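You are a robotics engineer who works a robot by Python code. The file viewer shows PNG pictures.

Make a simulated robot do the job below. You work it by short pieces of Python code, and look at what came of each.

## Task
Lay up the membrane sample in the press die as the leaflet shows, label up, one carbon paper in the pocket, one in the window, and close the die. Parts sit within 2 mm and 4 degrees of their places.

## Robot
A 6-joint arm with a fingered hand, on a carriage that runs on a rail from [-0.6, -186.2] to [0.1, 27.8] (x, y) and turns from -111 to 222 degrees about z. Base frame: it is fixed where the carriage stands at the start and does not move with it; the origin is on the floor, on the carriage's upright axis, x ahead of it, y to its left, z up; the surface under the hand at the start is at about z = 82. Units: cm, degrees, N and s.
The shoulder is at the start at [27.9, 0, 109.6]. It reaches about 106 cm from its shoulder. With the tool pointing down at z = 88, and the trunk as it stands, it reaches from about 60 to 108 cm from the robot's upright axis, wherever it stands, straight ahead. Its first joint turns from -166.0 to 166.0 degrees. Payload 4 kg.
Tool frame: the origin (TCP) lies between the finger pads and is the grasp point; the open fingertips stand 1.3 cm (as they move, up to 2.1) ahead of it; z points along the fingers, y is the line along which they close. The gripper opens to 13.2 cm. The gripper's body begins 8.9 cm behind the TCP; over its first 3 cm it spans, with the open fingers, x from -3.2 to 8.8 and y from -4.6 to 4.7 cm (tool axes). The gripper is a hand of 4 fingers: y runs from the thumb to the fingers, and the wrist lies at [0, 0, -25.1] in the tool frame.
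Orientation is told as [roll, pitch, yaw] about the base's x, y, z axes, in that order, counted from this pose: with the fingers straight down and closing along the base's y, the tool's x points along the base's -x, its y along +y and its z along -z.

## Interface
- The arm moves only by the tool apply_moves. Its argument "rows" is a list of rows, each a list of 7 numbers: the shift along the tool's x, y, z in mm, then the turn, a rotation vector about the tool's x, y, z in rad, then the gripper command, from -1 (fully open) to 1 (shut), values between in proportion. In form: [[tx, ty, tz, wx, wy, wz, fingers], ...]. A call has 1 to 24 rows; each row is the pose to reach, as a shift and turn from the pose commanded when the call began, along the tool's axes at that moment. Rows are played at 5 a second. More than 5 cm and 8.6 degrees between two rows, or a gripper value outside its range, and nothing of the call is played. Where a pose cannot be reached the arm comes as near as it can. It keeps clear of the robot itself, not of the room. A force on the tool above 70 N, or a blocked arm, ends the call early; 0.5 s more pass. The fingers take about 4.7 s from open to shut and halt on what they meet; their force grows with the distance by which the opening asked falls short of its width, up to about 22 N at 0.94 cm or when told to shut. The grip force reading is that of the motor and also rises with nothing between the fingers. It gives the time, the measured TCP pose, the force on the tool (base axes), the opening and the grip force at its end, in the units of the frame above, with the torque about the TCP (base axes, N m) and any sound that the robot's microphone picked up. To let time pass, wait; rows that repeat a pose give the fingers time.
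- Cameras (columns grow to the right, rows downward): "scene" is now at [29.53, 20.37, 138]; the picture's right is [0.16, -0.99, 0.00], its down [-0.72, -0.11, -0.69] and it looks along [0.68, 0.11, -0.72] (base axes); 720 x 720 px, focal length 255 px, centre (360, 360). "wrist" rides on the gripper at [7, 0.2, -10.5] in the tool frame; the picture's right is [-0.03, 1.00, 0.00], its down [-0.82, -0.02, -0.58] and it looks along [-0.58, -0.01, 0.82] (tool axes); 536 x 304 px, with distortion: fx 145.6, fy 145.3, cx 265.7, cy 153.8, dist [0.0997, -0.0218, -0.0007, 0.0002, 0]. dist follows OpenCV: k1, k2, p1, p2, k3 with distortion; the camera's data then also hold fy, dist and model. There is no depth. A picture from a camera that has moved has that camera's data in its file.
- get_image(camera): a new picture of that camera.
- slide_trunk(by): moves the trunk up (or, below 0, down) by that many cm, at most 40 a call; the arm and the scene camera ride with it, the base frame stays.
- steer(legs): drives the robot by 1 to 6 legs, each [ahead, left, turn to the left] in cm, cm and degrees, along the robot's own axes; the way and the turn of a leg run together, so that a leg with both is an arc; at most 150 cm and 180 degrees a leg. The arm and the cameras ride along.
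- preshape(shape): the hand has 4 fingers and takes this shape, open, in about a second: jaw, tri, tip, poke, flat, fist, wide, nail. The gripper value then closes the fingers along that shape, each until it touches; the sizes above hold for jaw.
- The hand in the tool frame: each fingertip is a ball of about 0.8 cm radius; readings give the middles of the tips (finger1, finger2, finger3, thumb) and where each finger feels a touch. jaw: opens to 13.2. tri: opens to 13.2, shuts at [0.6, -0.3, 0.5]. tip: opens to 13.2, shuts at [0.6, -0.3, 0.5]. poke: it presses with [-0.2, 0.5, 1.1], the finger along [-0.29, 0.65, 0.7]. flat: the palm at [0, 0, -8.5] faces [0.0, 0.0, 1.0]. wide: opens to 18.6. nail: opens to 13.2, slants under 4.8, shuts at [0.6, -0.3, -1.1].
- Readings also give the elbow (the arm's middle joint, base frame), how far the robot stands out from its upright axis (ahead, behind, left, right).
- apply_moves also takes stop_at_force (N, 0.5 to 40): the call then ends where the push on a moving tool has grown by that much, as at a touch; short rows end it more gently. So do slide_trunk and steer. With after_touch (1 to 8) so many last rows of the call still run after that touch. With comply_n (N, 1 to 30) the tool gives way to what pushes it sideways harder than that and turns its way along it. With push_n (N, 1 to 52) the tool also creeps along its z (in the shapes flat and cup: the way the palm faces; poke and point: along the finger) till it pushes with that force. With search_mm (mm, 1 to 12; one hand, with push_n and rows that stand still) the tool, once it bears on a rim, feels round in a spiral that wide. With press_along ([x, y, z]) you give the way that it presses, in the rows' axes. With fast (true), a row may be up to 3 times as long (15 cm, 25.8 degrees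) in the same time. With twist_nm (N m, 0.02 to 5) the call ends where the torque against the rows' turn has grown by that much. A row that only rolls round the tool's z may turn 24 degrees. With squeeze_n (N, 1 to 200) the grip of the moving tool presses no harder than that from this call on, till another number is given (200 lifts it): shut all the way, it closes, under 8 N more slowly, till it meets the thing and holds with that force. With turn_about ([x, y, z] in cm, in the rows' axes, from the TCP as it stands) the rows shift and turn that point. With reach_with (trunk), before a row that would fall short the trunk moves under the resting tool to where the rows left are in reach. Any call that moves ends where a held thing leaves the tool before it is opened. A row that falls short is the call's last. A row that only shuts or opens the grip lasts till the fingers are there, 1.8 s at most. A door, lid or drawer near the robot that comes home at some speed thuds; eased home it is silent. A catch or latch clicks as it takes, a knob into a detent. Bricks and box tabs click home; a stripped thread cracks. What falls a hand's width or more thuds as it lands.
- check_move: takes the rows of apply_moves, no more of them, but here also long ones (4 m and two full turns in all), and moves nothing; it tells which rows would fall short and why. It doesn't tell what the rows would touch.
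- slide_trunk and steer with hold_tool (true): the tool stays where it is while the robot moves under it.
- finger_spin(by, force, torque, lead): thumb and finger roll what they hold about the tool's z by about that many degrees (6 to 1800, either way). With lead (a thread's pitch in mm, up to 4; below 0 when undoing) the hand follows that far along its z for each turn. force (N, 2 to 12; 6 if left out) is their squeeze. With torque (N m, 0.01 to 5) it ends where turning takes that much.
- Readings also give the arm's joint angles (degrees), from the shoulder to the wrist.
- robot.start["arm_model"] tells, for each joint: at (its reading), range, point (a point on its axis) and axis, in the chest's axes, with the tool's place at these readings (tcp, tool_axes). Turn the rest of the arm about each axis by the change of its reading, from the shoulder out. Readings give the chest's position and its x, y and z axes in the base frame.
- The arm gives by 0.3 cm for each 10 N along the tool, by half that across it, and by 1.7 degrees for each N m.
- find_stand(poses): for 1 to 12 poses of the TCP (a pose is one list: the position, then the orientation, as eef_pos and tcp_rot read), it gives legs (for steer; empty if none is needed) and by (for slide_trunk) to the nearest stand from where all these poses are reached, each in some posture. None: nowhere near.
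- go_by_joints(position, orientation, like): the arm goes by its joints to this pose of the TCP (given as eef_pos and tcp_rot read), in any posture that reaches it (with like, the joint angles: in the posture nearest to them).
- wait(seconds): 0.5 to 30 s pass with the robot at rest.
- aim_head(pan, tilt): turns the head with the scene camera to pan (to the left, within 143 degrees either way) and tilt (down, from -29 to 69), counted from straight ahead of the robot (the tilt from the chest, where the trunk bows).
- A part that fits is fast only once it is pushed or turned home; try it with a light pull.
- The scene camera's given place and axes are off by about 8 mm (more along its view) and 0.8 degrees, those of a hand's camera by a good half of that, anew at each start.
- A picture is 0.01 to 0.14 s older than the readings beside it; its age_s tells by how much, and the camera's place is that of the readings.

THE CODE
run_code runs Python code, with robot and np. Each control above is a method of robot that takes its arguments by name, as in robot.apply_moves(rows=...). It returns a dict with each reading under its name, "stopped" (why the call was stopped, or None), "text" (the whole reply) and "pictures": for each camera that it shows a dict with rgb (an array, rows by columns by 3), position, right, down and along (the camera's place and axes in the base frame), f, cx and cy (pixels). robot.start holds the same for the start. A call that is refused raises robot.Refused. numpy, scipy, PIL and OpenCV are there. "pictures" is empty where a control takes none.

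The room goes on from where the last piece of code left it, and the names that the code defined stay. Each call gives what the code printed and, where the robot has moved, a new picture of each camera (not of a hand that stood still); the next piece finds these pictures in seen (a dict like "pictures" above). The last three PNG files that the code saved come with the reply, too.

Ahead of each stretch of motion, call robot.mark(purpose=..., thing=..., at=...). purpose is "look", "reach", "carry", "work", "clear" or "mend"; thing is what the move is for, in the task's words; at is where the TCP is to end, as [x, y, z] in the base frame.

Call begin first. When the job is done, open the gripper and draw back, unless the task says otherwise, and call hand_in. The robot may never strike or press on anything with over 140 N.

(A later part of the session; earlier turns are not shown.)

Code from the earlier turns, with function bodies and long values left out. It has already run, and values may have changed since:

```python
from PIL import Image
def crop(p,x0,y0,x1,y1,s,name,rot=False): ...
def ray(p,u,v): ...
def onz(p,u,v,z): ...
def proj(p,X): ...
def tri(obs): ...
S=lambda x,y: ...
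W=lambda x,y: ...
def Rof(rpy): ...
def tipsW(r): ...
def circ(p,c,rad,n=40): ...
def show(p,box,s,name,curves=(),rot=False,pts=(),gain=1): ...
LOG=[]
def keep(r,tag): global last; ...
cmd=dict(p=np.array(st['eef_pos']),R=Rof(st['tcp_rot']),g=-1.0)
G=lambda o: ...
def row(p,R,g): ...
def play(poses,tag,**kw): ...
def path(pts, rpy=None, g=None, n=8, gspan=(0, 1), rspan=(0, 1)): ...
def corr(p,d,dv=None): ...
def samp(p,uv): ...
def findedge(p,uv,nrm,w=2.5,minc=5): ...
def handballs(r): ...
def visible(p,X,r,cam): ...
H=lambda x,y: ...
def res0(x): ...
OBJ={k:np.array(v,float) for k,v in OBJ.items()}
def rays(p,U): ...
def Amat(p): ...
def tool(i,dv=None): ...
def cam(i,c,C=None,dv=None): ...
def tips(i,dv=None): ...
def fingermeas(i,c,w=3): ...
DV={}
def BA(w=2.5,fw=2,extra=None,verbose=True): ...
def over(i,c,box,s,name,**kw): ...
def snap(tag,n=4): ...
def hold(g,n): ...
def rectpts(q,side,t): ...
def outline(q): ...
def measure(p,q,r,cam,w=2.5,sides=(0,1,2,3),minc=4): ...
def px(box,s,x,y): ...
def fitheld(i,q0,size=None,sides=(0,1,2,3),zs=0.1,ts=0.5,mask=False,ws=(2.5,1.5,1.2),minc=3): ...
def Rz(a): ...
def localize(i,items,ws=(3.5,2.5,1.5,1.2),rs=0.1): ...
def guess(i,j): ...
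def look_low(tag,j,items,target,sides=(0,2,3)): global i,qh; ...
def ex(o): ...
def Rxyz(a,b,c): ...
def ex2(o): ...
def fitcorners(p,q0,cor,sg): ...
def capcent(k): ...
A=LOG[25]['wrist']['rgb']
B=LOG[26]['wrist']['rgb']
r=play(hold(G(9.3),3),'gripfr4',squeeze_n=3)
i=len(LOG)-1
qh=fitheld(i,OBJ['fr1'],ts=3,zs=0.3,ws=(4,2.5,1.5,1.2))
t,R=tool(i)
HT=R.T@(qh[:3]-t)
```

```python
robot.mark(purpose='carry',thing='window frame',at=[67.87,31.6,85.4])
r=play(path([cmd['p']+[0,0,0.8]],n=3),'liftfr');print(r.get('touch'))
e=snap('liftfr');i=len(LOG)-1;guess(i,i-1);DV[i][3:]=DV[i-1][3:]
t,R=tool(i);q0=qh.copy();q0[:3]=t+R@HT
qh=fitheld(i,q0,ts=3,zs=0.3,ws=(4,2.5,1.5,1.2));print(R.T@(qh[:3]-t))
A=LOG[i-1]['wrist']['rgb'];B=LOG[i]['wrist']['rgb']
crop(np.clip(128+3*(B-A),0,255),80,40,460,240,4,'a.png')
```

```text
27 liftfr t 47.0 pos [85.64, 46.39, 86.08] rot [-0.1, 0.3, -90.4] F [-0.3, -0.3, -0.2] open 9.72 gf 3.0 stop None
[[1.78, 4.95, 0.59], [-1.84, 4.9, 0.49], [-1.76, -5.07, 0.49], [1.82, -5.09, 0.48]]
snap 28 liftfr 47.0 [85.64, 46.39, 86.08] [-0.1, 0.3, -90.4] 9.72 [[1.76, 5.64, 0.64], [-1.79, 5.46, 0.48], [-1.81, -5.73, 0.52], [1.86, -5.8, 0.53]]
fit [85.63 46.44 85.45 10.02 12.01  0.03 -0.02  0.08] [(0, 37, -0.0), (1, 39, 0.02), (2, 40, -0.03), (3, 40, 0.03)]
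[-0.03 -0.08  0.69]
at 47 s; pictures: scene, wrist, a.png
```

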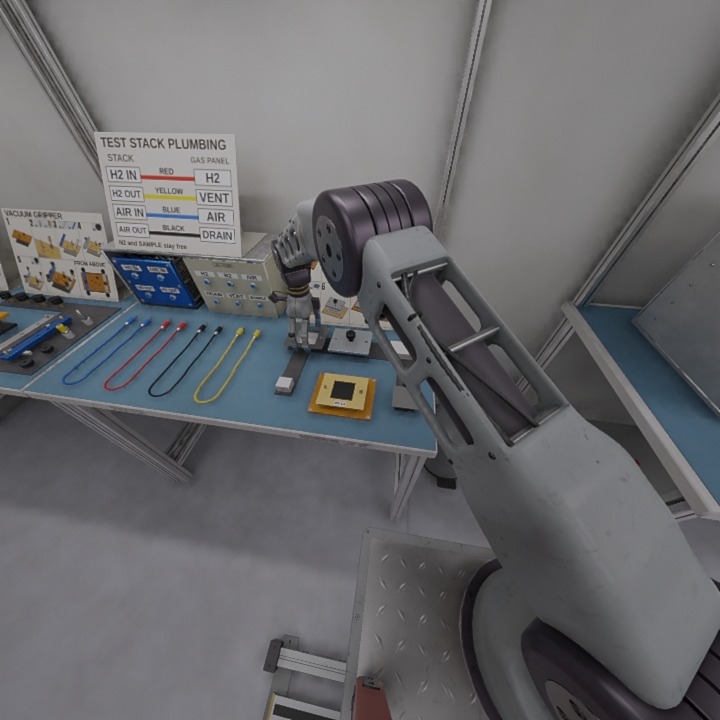

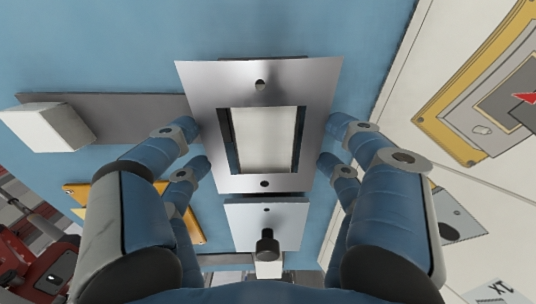

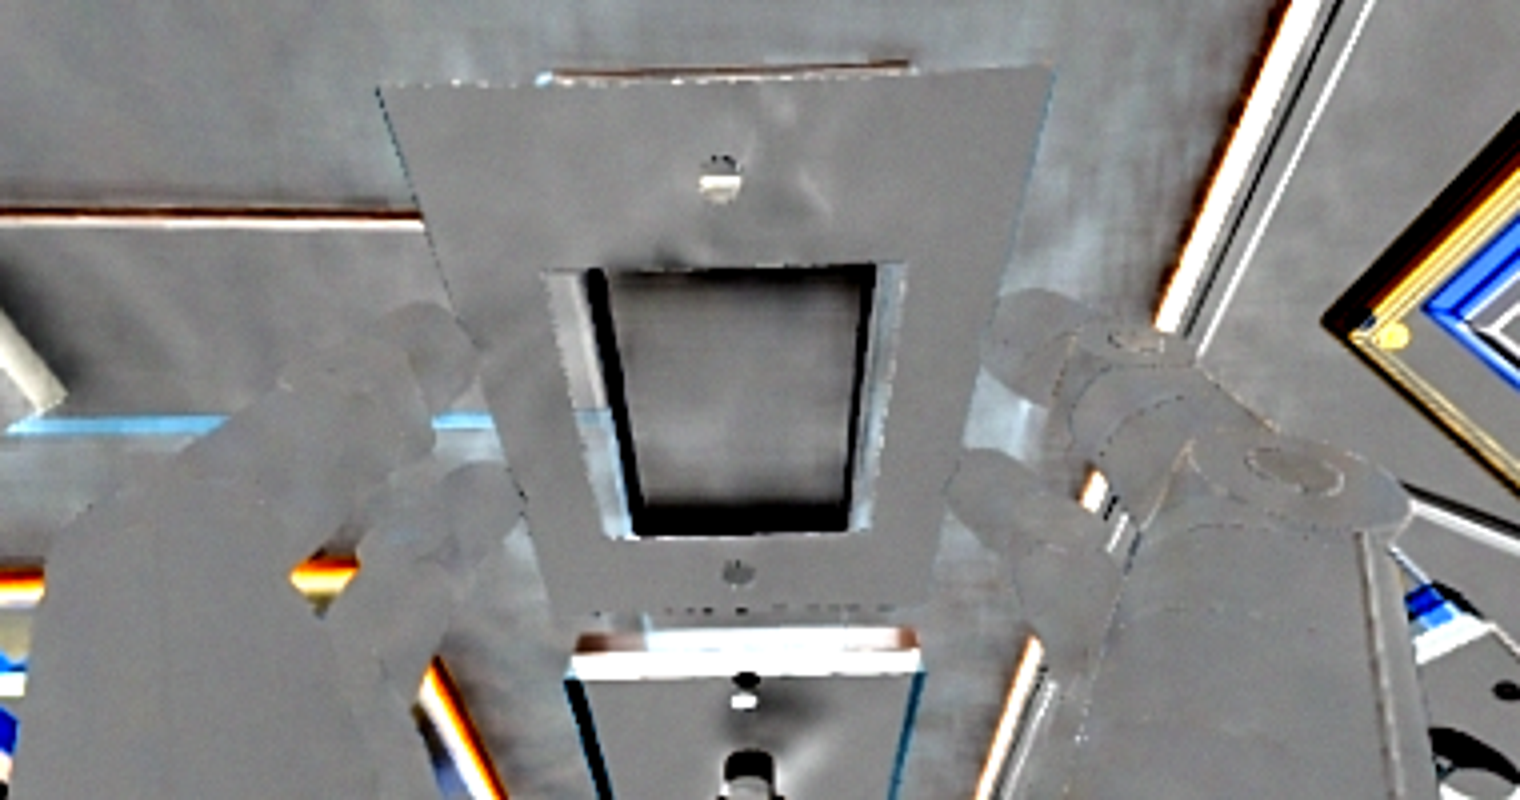

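```python
t,R=tool(i);HT=R.T@(qh[:3]-t);print(np.round(HT*10,2))
r=keep(robot.wait(seconds=0.8),'wait')
e=snap('liftfr2');i=len(LOG)-1;guess(i,i-1);DV[i][3:]=DV[i-1][3:]
t,R=tool(i);qh=fitheld(i,qh,ts=3,zs=0.3,ws=(1.5,1.2));v=R.T@(qh[:3]-t);print(np.round(v*10,2))
if abs(v[2]-HT[2])<0.007:
    c=cmd['p'].copy();tg=np.array([67.86,31.56,87.1])
    r=play(path([c+[0,0,3.5],c+[-2,-0.3,4.5],tg+[0,0,3.5],tg],n=15),'carryfr');print(r.get('touch'))
    e=snap('abovefr');i=len(LOG)-1;guess(i,i-1)
    OBJ['sFL']=np.r_[2*OBJ['die'][:2]-OBJ['sR'][:2],OBJ['sR'][2:]];OBJ['sFR']=np.r_[2*OBJ['die'][:2]-OBJ['sL'][:2],OBJ['sL'][2:]]
    OBJ['mw2']=OBJ['mem2'].copy();OBJ['mw2'][3:5]=5.81
    localize(i,['sL','sFL','pR'])
    t,R=tool(i);q0=qh.copy();q0[:3]=t+R@HT;qh=fitheld(i,q0,ts=2);HT=R.T@(qh[:3]-t);print(HT,OBJ['pk']-qh[:6])
    show(cam(i,'wrist'),(120,20,420,260),5,'b.png',[outline(qh),outline(OBJ['mw2'])]+localize.C,pts=localize.U)
```

```text
[-0.26 -0.82  6.93]
28 wait t 47.8 pos [85.63, 46.39, 86.07] rot [-0.1, 0.3, -90.4] F [-0.4, 0.0, -0.1] open 9.72 gf 3.0 stop None
snap 29 liftfr2 47.8 [85.63, 46.39, 86.07] [-0.1, 0.3, -90.4] 9.72 [[1.76, 5.64, 0.64], [-1.79, 5.46, 0.48], [-1.81, -5.73, 0.52], [1.86, -5.8, 0.53]]
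fit [85.63 46.44 85.44 10.02 12.01  0.04 -0.03  0.1 ] [(0, 38, 0.0), (1, 39, 0.04), (2, 40, -0.03), (3, 40, 0.03)]
[-0.26 -0.8   6.95]
29 carryfr t 51.1 pos [67.69, 31.64, 87.11] rot [-0.1, 0.3, -90.4] F [-0.1, -0.8, -0.8] open 9.72 gf 2.7 stop None
[[1.9, 4.93, 0.56], [-1.81, 4.84, 0.57], [-1.76, -5.15, 0.59], [1.82, -5.06, 0.48]]
snap 30 abovefr 51.1 [67.69, 31.64, 87.11] [-0.1, 0.3, -90.4] 9.72 [[1.8, 5.48, 0.6], [-1.79, 5.46, 0.48], [-1.81, -5.73, 0.52], [1.86, -5.8, 0.53]]
   sL [(4, 35, 0.02)] 0.19
   sFL [(4, 35, -0.07)] 0.18
   pR [(0, 15, -0.33), (1, 15, 0.33), (2, 25, 0.01), (3, 29, -0.01)] 0.09
dv [-0.01  0.1   0.11  0.01  0.05  0.03] tool [67.91 31.72 87.05] [ -0.27   0.24 -90.27] minus cmd [ 0.05  0.16 -0.05]
fit [67.82 31.7  86.35 10.02 12.01 -0.01 -0.11  0.31] [(0, 39, 0.02), (1, 38, 0.04), (2, 40, -0.02), (3, 40, 0.0)]
[-0.03 -0.08  0.71] [-0.06 -0.12 -2.18 -3.51 -5.52 -0.22]
at 51 s; pictures: scene, wrist, b.png
```

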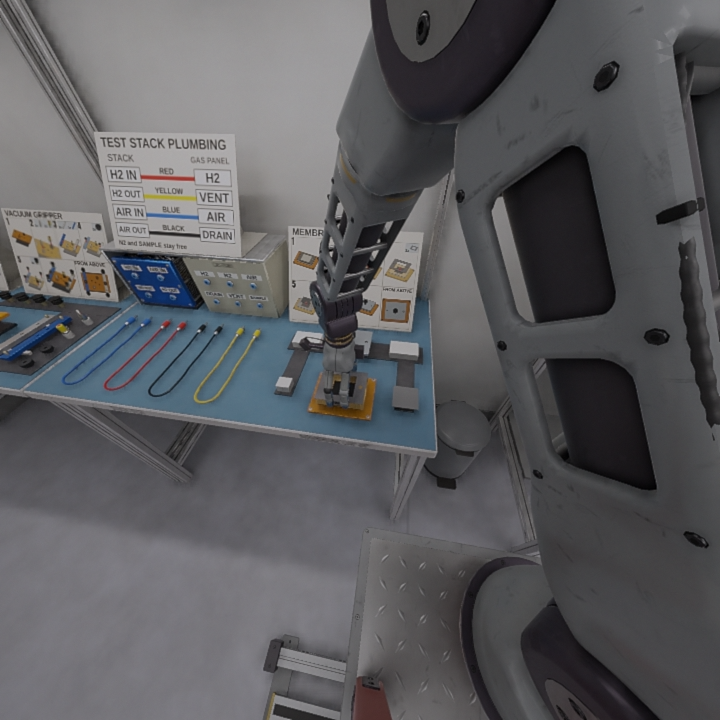

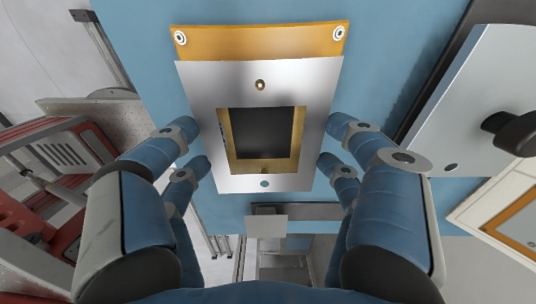

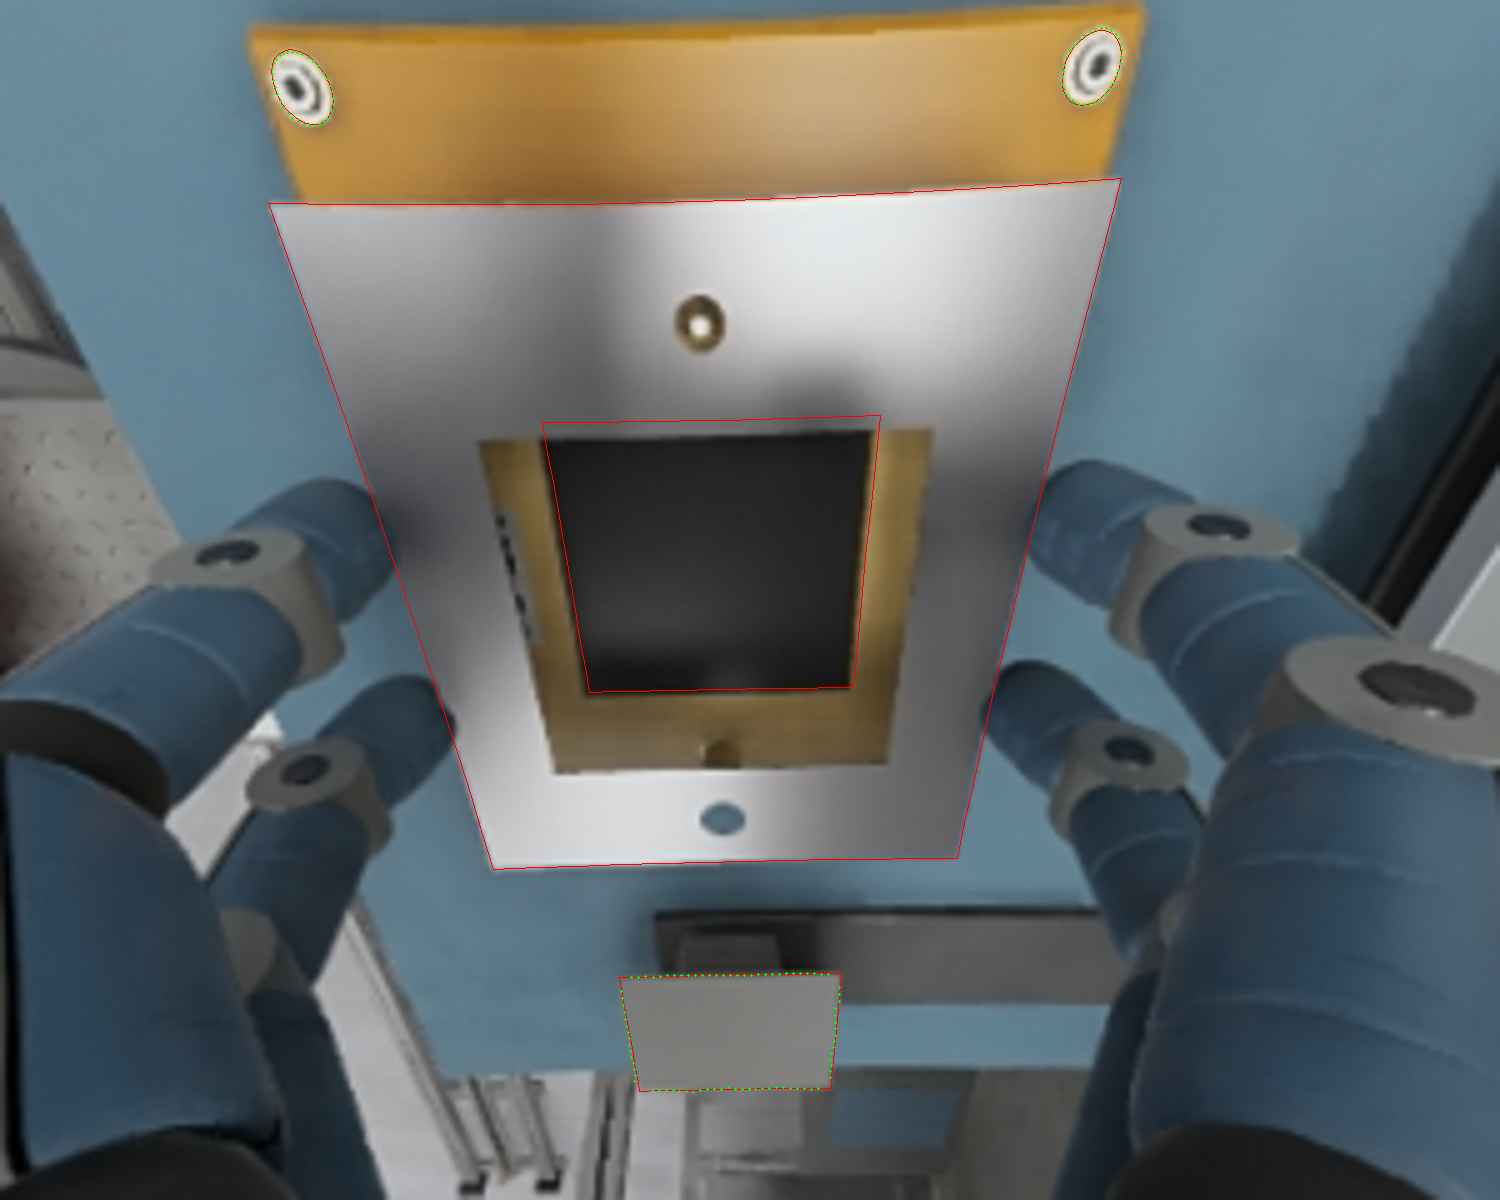

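```python
c=cmd['p'].copy();tg=c+[-0.07,-0.10,-1.65]
r=play(path([tg+[0,0,1.3],tg],Rz(-0.2)@cmd['R'],n=6,rspan=(0,0.5)),'lowerfr',stop_at_force=2.5);print(r.get('touch'))
e=snap('lowfr');i=len(LOG)-1;guess(i,i-1)
localize(i,['sL','sFL','pR'])
t,R=tool(i);q0=qh.copy();q0[:3]=t+R@HT;qh=fitheld(i,q0,ts=2);print(R.T@(qh[:3]-t),OBJ['pk']-qh[:6])
show(cam(i,'wrist'),(120,10,420,220),6,'b.png',localize.C)
```

```text
30 lowerfr t 52.6 pos [67.71, 31.39, 85.5] rot [-0.1, 0.3, -90.4] F [0.3, 0.4, -1.6] open 9.72 gf 2.9 stop None
[[1.82, 4.91, 0.67], [-1.83, 4.89, 0.48], [-1.8, -5.15, 0.49], [1.82, -5.12, 0.41]]
snap 31 lowfr 52.6 [67.71, 31.39, 85.5] [-0.1, 0.3, -90.4] 9.72 [[1.8, 5.48, 0.6], [-1.79, 5.46, 0.48], [-1.81, -5.73, 0.52], [1.86, -5.8, 0.53]]
   sL [(4, 36, 0.01)] 0.17
   sFL [(4, 36, -0.06)] 0.2
   pR [(0, 15, -0.33), (1, 15, 0.19), (2, 27, 0.09), (3, 31, 0.08)] 0.16
dv [ 0.11  0.12  0.03  0.01  0.03 -0.03] tool [67.86 31.51 85.41] [ -0.18   0.2  -90.26] minus cmd [ 0.07  0.05 -0.04]
fit [67.78 31.49 84.71 10.02 12.01  0.01 -0.1   0.19] [(0, 38, -0.01), (1, 39, 0.01), (2, 40, -0.03), (3, 40, -0.0)]
[-0.03 -0.08  0.7 ] [-0.02  0.09 -0.54 -3.51 -5.52 -0.24]
at 53 s; pictures: scene, wrist, b.png
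```

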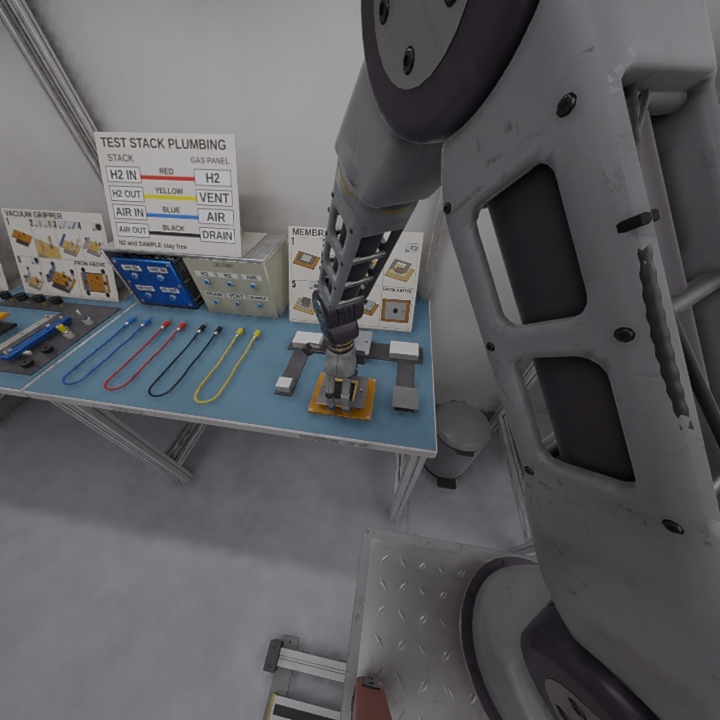

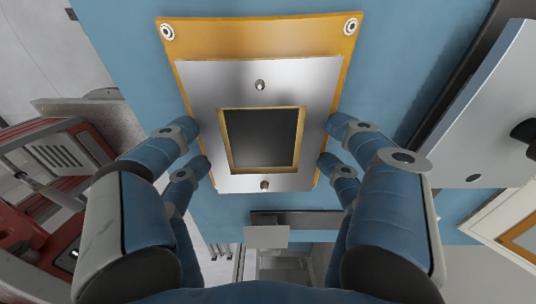

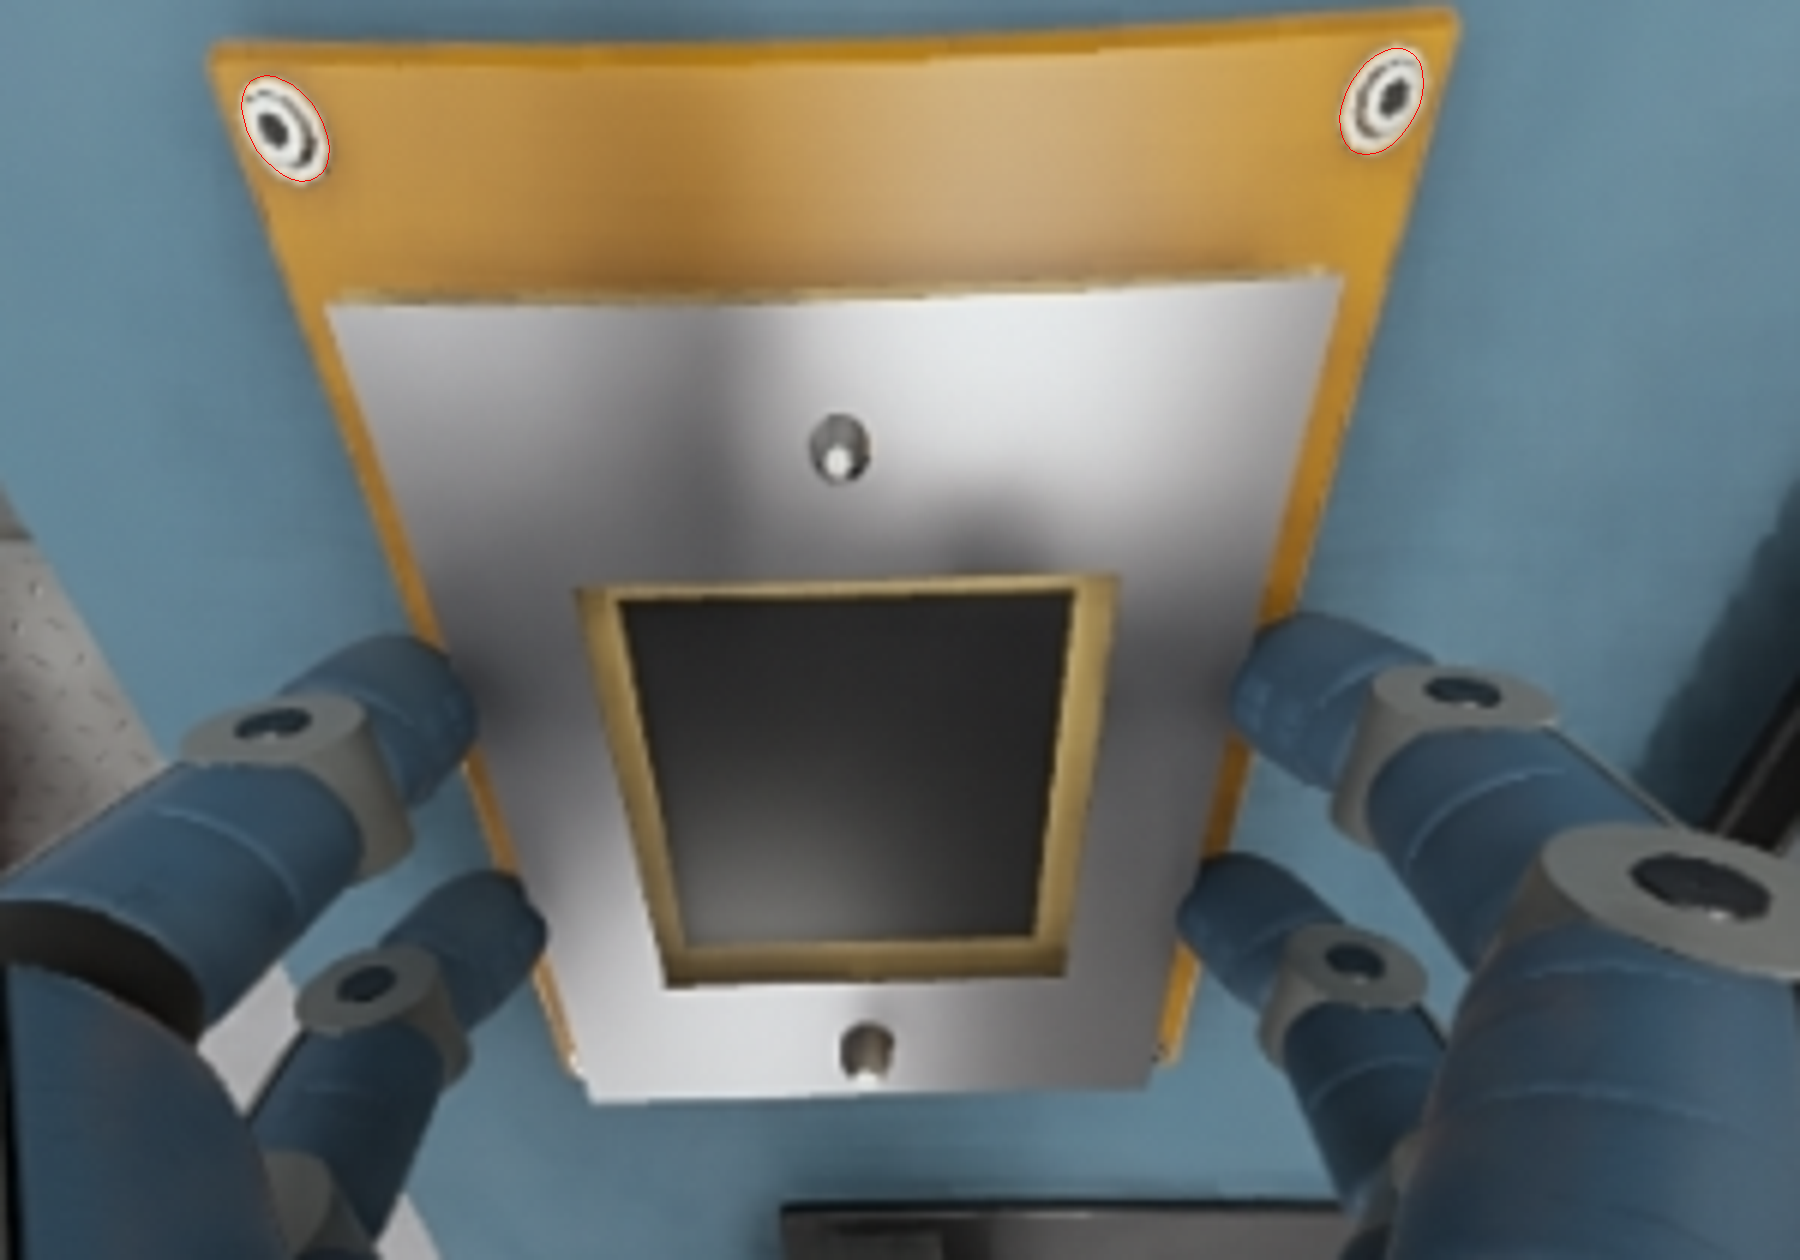

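```python
r=play(path([cmd['p']+[-0.01,0.07,-0.03]],n=1),'trimfr');print(r.get('touch'))
d=look_low('lowfr2',i,['sL','sFL','pR'],OBJ['pk'],sides=(0,1,2,3))
if np.hypot(d[0],d[1])<0.1:
    robot.mark(purpose='clear',thing='window frame',at=[float(x) for x in cmd['p']])
    r=play(hold(G(11.3),2),'relfr');print(r.get('touch'))
    e=snap('relfr');i=len(LOG)-1;guess(i,i-1)
    localize(i,['sL','sFL','pR'])
    q0=qh.copy();q0[2]=84.2;qf=fitheld(i,q0,ts=2,zs=0.3);print(OBJ['pk']-qf[:6])
    q0=qf.copy();q0[3:5]=6.51;qfw=fitheld(i,q0,ts=0.1,zs=0.02)
    qmw=fitheld(i,OBJ['mw2'],ts=0.1,zs=0.1)
    show(cam(i,'wrist'),(120,10,420,220),6,'b.png')
```

```text
31 trimfr t 53.1 pos [67.69, 31.64, 85.44] rot [-0.1, 0.3, -90.4] F [0.4, 0.0, 0.5] open 9.72 gf 2.9 stop None
[[1.74, 4.91, 0.63], [-1.79, 4.91, 0.48], [-1.86, -5.09, 0.48], [1.84, -5.13, 0.53]]
snap 32 lowfr2 53.1 [67.69, 31.64, 85.44] [-0.1, 0.3, -90.4] 9.72 [[1.8, 5.48, 0.6], [-1.79, 5.46, 0.48], [-1.81, -5.73, 0.52], [1.86, -5.8, 0.53]]
   sL [(4, 36, -0.04)] 0.18
   sFL [(4, 36, -0.05)] 0.23
   pR [(0, 14, -0.35), (1, 15, 0.22), (2, 26, -0.02), (3, 31, 0.15)] 0.19
dv [ 0.01  0.08 -0.02  0.04  0.05 -0.  ] tool [67.84 31.64 85.38] [ -0.2    0.2  -90.26] minus cmd [ 0.06  0.11 -0.04]
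fit [67.76 31.6  84.68 10.02 12.01 -0.03 -0.07  0.12] [(0, 38, -0.01), (1, 39, 0.03), (2, 40, -0.02), (3, 40, 0.01)]
in tool [-0.04 -0.08  0.7 ] to go [ 0.01 -0.02 -0.51 -3.51 -5.52 -0.2 ] [-38.3, 36.7, 0.0, 113.6, 0.4, 29.6, 38.2]
32 relfr t 54.7 pos [67.69, 31.63, 85.45] rot [-0.1, 0.3, -90.4] F [-0.4, 0.0, 0.3] open 11.31 gf 0.0 stop None
None
snap 33 relfr 54.7 [67.69, 31.63, 85.45] [-0.1, 0.3, -90.4] 11.31 [[1.86, 6.42, 0.6], [-1.77, 6.31, 0.62], [-1.76, -6.43, 0.53], [1.71, -6.5, 0.48]]
   sL [(4, 36, -0.04)] 0.15
   sFL [(4, 36, -0.1)] 0.28
   pR [(0, 13, -0.28), (1, 15, 0.25), (2, 27, -0.04), (3, 31, 0.01)] 0.16
dv [ 0.02  0.08 -0.03  0.05  0.05 -0.01] tool [67.84 31.63 85.39] [ -0.2    0.22 -90.27] minus cmd [ 0.06  0.1  -0.03]
fit [67.76 31.58 84.31 10.02 12.01 -0.18 -0.01  0.6 ] [(0, 40, 0.01), (1, 40, 0.02), (2, 40, -0.0), (3, 40, 0.0)]
[ 0.01 -0.01 -0.14 -3.51 -5.52 -0.05]
fit [67.75 31.62 84.33  6.51  6.51 -0.23 -0.01  0.62] [(0, 40, -0.17), (1, 40, -0.06), (2, 36, 0.0), (3, 40, -0.0)]
fit [67.73 31.55 84.19  5.81  5.81 -0.33  0.01  0.02] [(0, 39, -0.0), (1, 38, -0.02), (2, 38, -0.0), (3, 40, 0.03)]
at 55 s; pictures: scene, wrist, b.png
```

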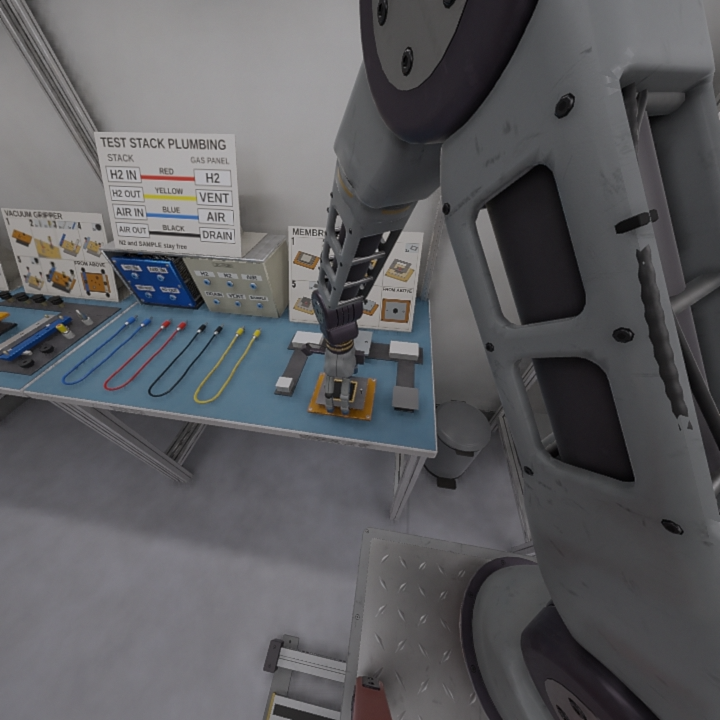

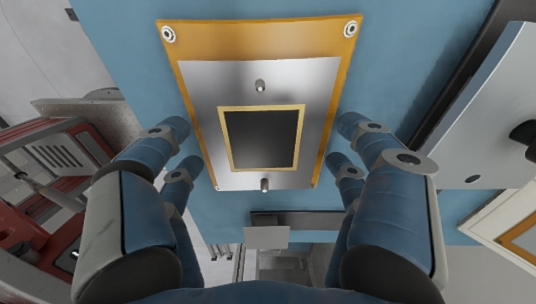

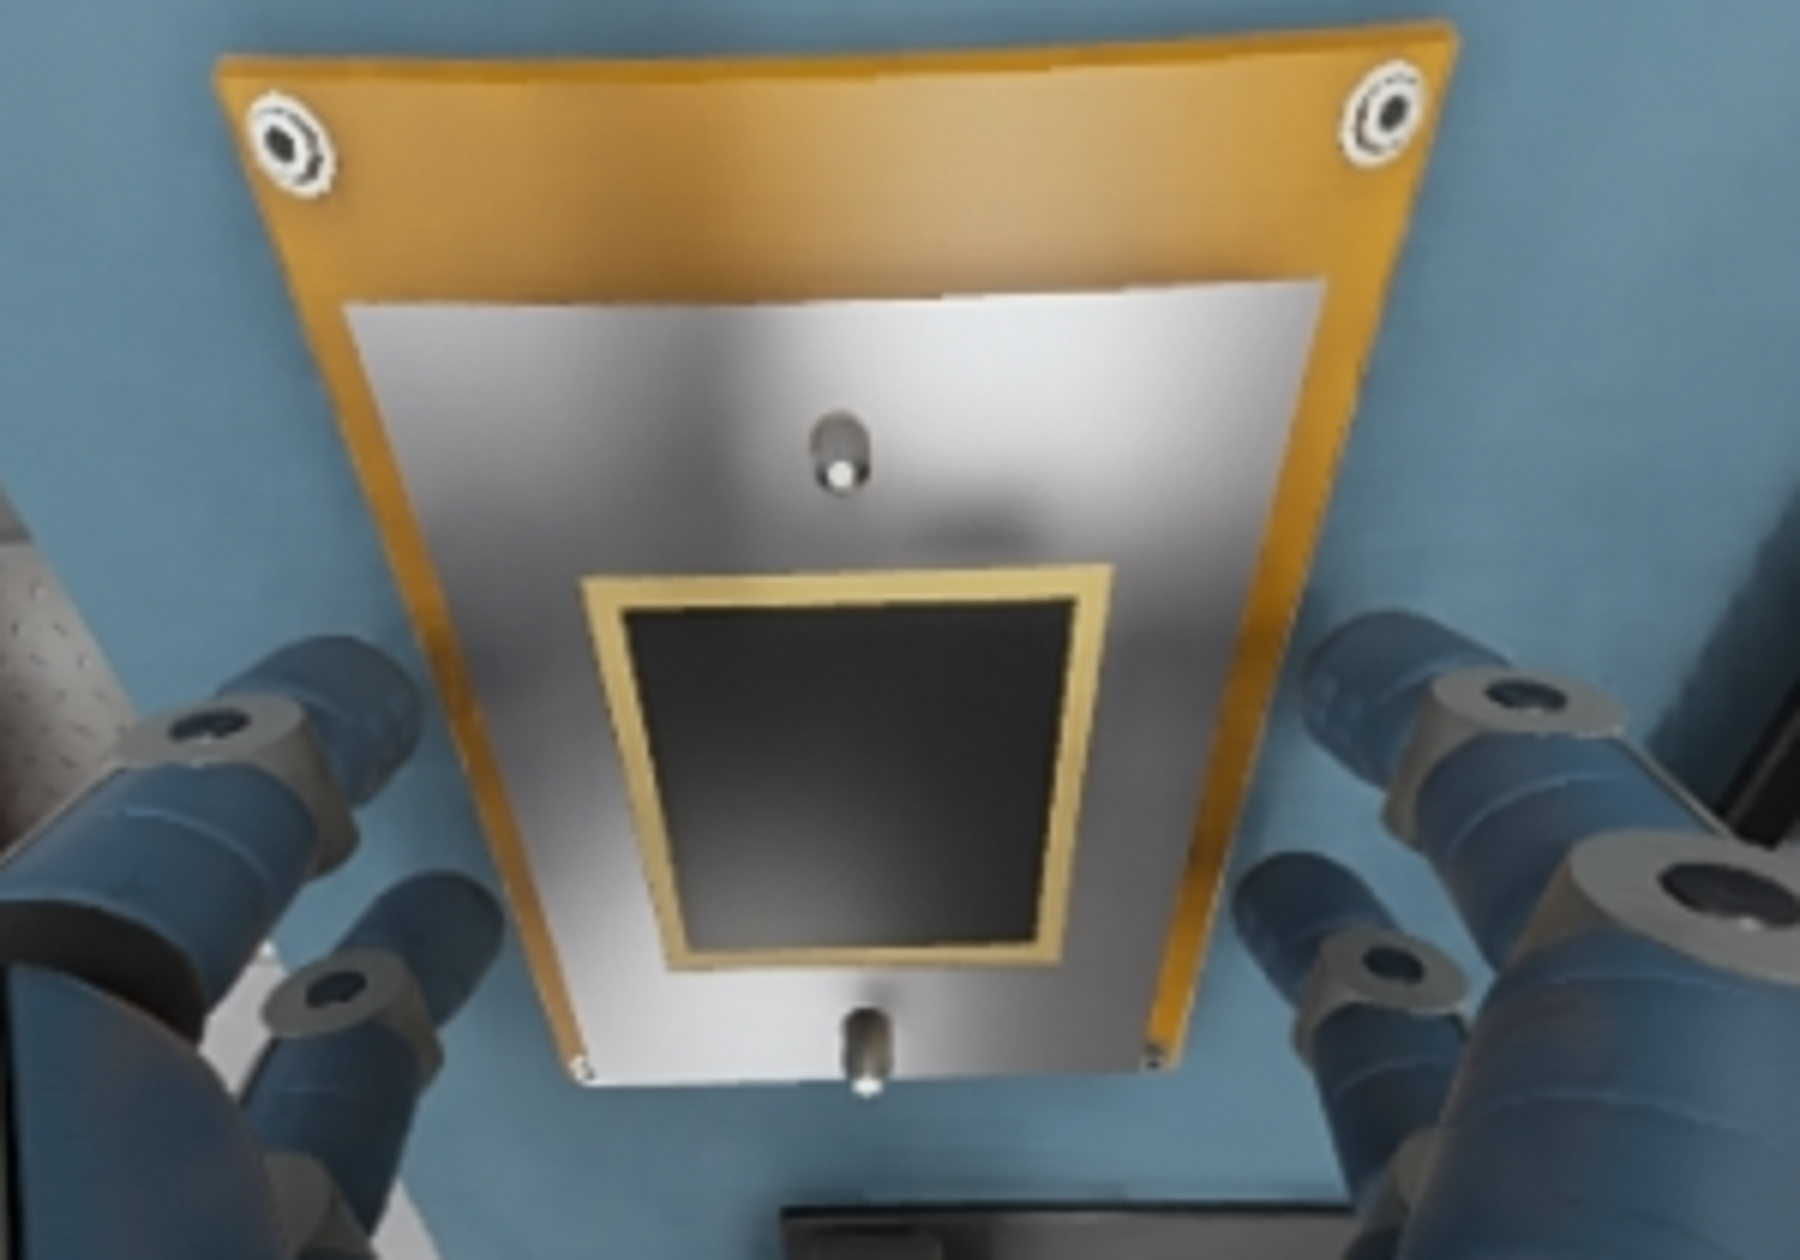

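```python
fitheld(33,OBJ['mw2'],ts=3,zs=0.1)
OBJ['fr2']=qf.copy();OBJ['fw2']=qf.copy();OBJ['fw2'][3:5]=6.51;OBJ['mw2']=qmw[:6].copy()
q=OBJ['pR'];robot.mark(purpose='reach',thing='second carbon paper',at=[float(q[0]),float(q[1]),85.33])
c=cmd['p'].copy();tg=np.array([q[0]-0.0,q[1]-0.09,85.34])
ps=path([c+[0,0,6],c+[0,-2,5.5],tg+[0,1,5.5],tg+[0,0,5],tg],g=G(7.7),n=14,gspan=(0.25,0.8))
r=play(ps,'topaper2');print(r.get('touch'),r['joint angles'])
e=snap('atpaper2');i=len(LOG)-1;guess(i,i-1);localize(i,['pR'])
t,R=tool(i);q=fitheld(i,OBJ['pR'],zs=0.3,ts=0.2);print('paper in tool',R.T@(q[:3]-t))
for sd in (0,1): print((rectpts(q,[sd,sd],[-0.56,0.56])-t)@R)
show(cam(i,'wrist'),(160,80,370,200),8,'a.png',localize.C,pts=localize.U)
show(e['scene'],(290,330,440,430),10,'c.png',gain=1.4)
```

```text
fit [67.74 31.55 84.19  5.81  5.81 -0.44  0.04  0.58] [(0, 39, 0.0), (1, 38, -0.01), (2, 38, 0.02), (3, 40, 0.01)]
33 topaper2 t 57.9 pos [67.78, 15.67, 85.25] rot [-0.1, 0.3, -90.4] F [0.5, -0.4, -0.3] open 7.68 gf 0.0 stop None
None [-21.2, 30.9, 0.0, 127.5, 0.7, 21.5, 20.9]
snap 34 atpaper2 57.9 [67.78, 15.67, 85.25] [-0.1, 0.3, -90.4] 7.68 [[1.83, 4.6, 0.5], [-1.81, 4.64, 0.5], [-1.81, -4.68, 0.46], [1.73, -4.69, 0.55]]
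   pR [(0, 40, -0.0), (1, 40, -0.0), (2, 40, 0.01), (3, 40, 0.01)] 0.12
dv [ 0.04  0.22 -0.02 -0.01  0.    0.03] tool [67.94 15.76 85.24] [ -0.09   0.22 -90.27] minus cmd [ 0.18  0.26 -0.1 ]
fit [67.76 15.59 84.63  6.4   6.41 -0.12  0.03  0.03] [(0, 40, -0.02), (1, 40, -0.0), (2, 40, 0.02), (3, 40, 0.02)]
paper in tool [-0.18 -0.18  0.61]
[[-1.98 -3.38  0.61]
 [ 1.61 -3.39  0.62]]
[[-1.96  3.02  0.6 ]
 [ 1.63  3.01  0.62]]
at 58 s; pictures: scene, wrist, a.png, c.png
```

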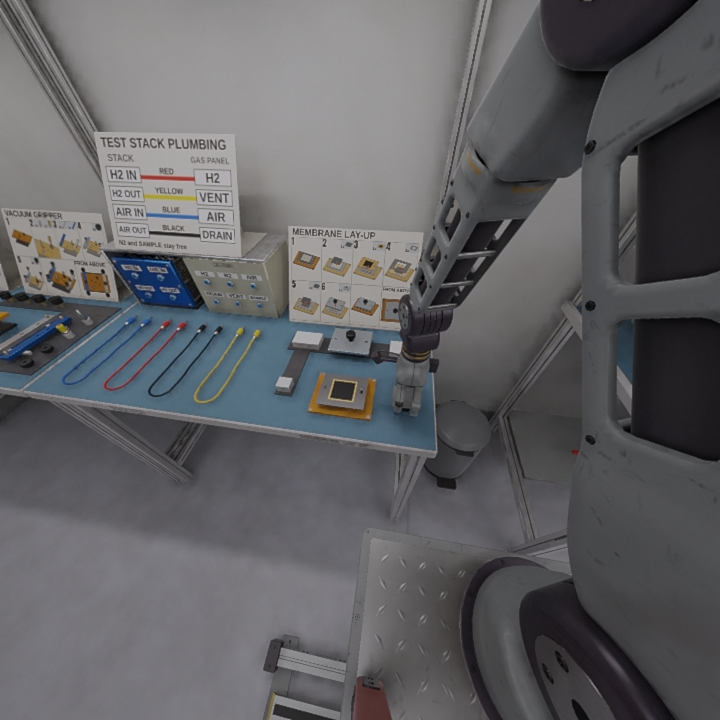

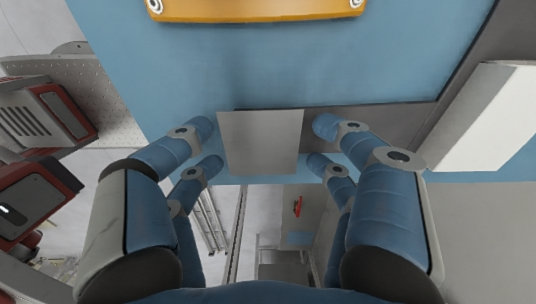

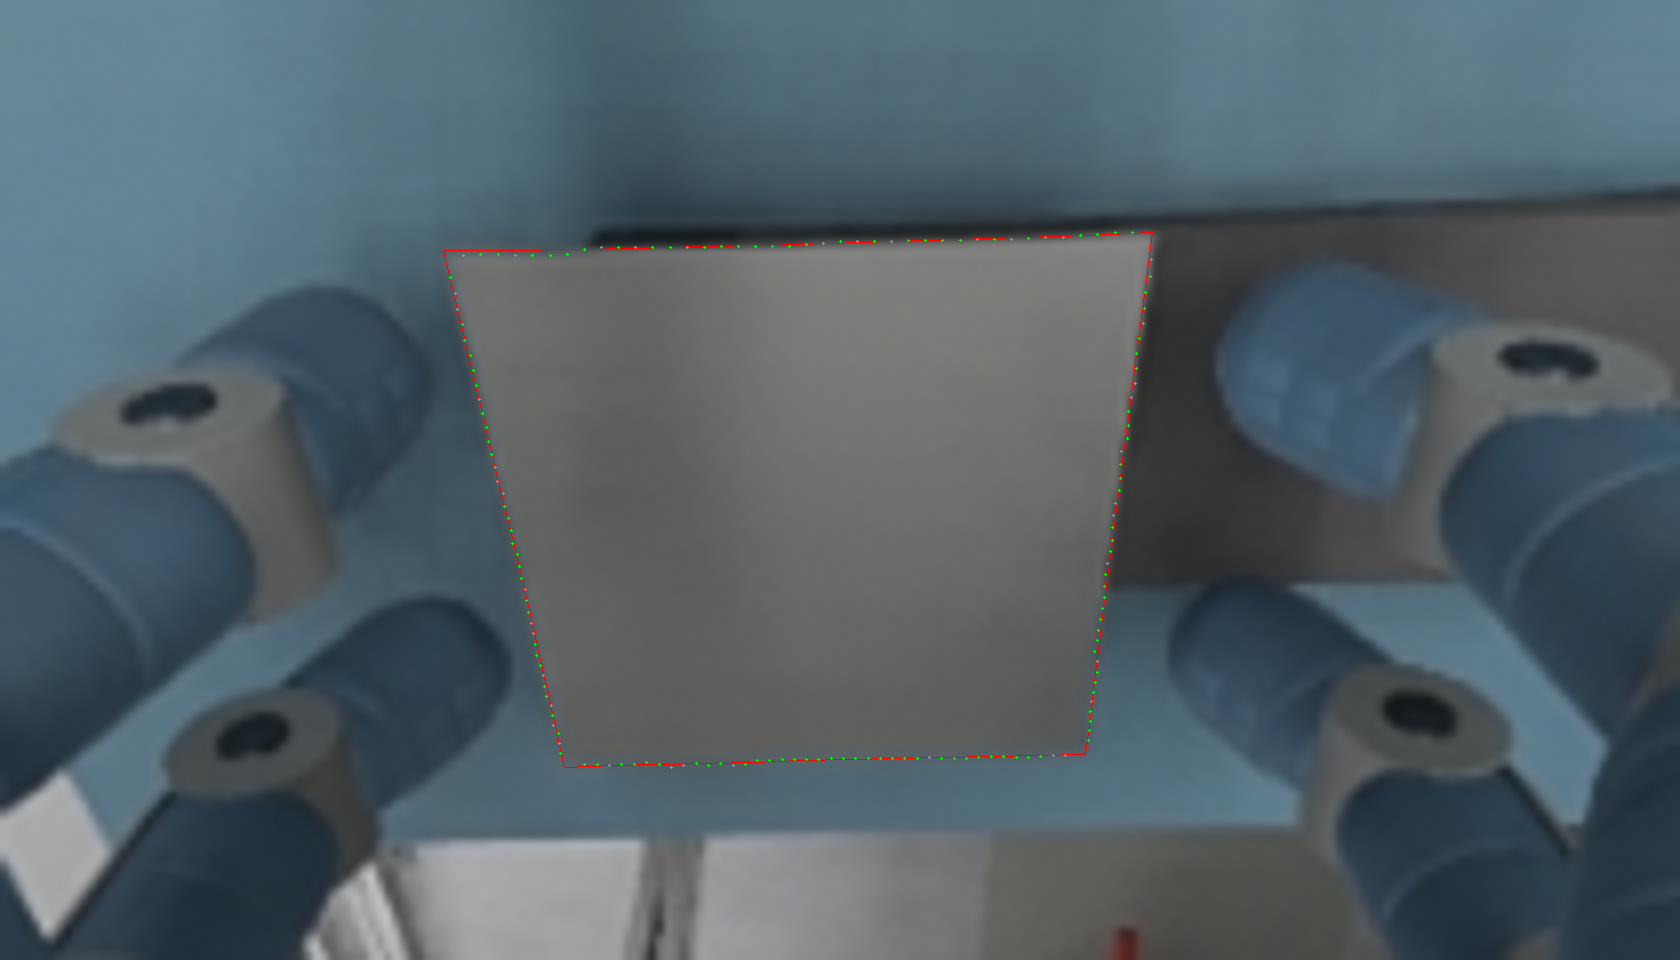

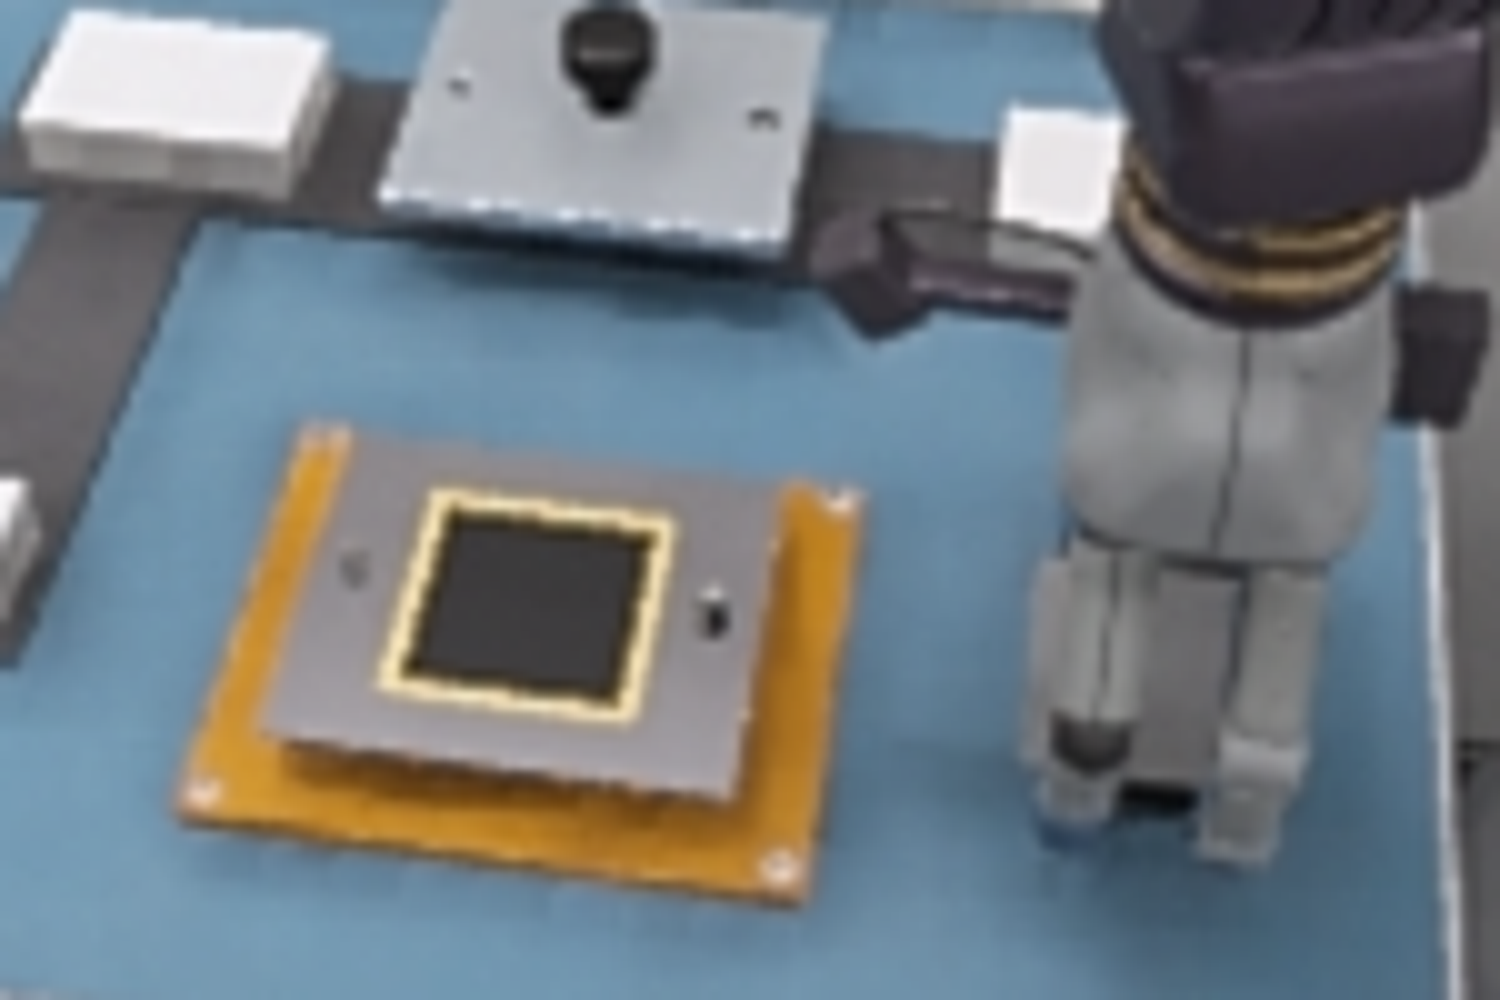

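```python
sav=dict(DV)
for k in (32,33):
    localize(k,['sL','sFL','pR'],ws=(1.5,1.2),rs=3)
localize(16,['sL','sR','pR'],ws=(1.5,1.2),rs=3)
DV.update(sav)
print('membrane on stand');fitheld(12,OBJ['mem'],ts=5,zs=0.3);fitheld(12,OBJ['mw'],ts=5,zs=0.3)
print('membrane on die');fitheld(16,OBJ['mem2'],ts=5,zs=0.3);fitheld(16,OBJ['mw2'],ts=5,zs=0.3)
print('die');fitheld(10,OBJ['die'],ts=5,zs=0.3,mask=True)
print('membrane window under held frame')
for k in (31,32,33): fitheld(k,OBJ['mw2'],ts=5,zs=0.3,ws=(1.5,1.2,1.2))
print('frame on stand');fitheld(24,OBJ['fr1'],ts=5,zs=0.3);fitheld(24,OBJ['fw1'],ts=5,zs=0.3)
print('paper2');fitheld(34,OBJ['pR'],ts=5,zs=0.3)
A=LOG[32]['wrist']['rgb'];B=LOG[33]['wrist']['rgb']
crop(np.clip(128+3*(B-A),0,255),140,10,400,220,6,'a.png')
Image.fromarray(np.clip(LOG[10]['wrist']['rgb'][95:175,212:312]*1.7,0,255).astype(np.uint8)).resize((1500,1200),Image.NEAREST).save('b.png')
```

```text
sL [(4, 36, -0.05)] 0.13
   sFL [(4, 36, -0.06)] 0.09
   pR [(0, 15, -0.24), (1, 15, 0.08), (2, 26, 0.04), (3, 31, 0.2)] 0.18
dv [ 0.07  0.08 -0.03  0.03  0.81 -0.06] tool [67.9  31.63 85.37] [ -0.96   0.18 -90.32] minus cmd [ 0.12  0.1  -0.05]
   sL [(4, 36, -0.05)] 0.15
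   sFL [(4, 36, -0.04)] 0.09
   pR [(0, 15, -0.12), (1, 15, 0.11), (2, 27, 0.0), (3, 31, -0.06)] 0.18
dv [ 0.07  0.08 -0.03  0.05  0.78 -0.07] tool [67.9  31.62 85.39] [ -0.92   0.21 -90.34] minus cmd [ 0.12  0.09 -0.03]
   sL [(4, 36, 0.08)] 0.15
   sR [(4, 35, -0.04)] 0.15
   pR [(0, 27, 0.03), (1, 5, 0.21), (2, 26, -0.03), (3, 16, -0.06)] 0.1
dv [ 0.03  0.07 -0.08  0.13 -0.14  0.  ] tool [67.86 31.63 85.03] [-0.38  1.81 -0.47] minus cmd [ 0.05  0.02 -0.07]
membrane on stand
fit [85.18 17.33 84.62 10.1  12.13 -0.34 -0.01  0.  ] [(0, 40, -0.01), (1, 40, -0.02), (2, 40, 0.01), (3, 40, 0.01)]
fit [85.16 17.32 84.64  5.81  5.81 -0.27  0.08  0.05] [(0, 40, 0.01), (1, 40, 0.02), (2, 40, -0.02), (3, 40, -0.01)]
membrane on die
fit [67.82 31.61 84.11 10.12 12.15 -0.27 -0.14  0.04] [(0, 40, -0.02), (1, 40, -0.02), (2, 40, 0.01), (3, 40, 0.03)]
fit [67.79 31.6  84.17  5.81  5.81 -0.17  0.14  0.05] [(0, 40, 0.02), (1, 39, 0.03), (2, 40, 0.01), (3, 40, -0.01)]
die
fit [67.72 31.63 84.25  8.38 11.61 -0.62 -0.35 -0.23] [(0, 40, -0.05), (1, 32, -0.01), (2, 10, 0.01), (3, 10, -0.01)]
membrane window under held frame
fit [67.74 31.55 84.19  5.81  5.81 -0.5   0.25  0.68] [(0, 39, 0.01), (1, 39, 0.01), (2, 34, -0.01), (3, 40, 0.01)]
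fit [67.73 31.55 84.19  5.81  5.81 -0.42  0.08  0.35] [(0, 39, 0.01), (1, 38, 0.01), (2, 30, -0.03), (3, 40, -0.0)]
fit [67.74 31.55 84.19  5.81  5.81 -0.44  0.07  0.58] [(0, 39, 0.01), (1, 38, -0.0), (2, 38, 0.02), (3, 40, 0.01)]
frame on stand
fit [85.74 46.45 84.62 10.02 12.01  0.11 -0.1   0.05] [(0, 40, 0.01), (1, 40, 0.02), (2, 40, -0.03), (3, 40, 0.01)]
fit [85.75 46.48 84.63  6.52  6.51  0.01 -0.11  0.63] [(0, 40, 0.0), (1, 40, -0.0), (2, 40, -0.01), (3, 40, 0.03)]
paper2
fit [67.76 15.59 84.63  6.4   6.41 -0.15  0.05  0.16] [(0, 40, -0.01), (1, 40, 0.0), (2, 40, -0.0), (3, 40, 0.01)]
at 58 s; pictures: a.png, b.png
```

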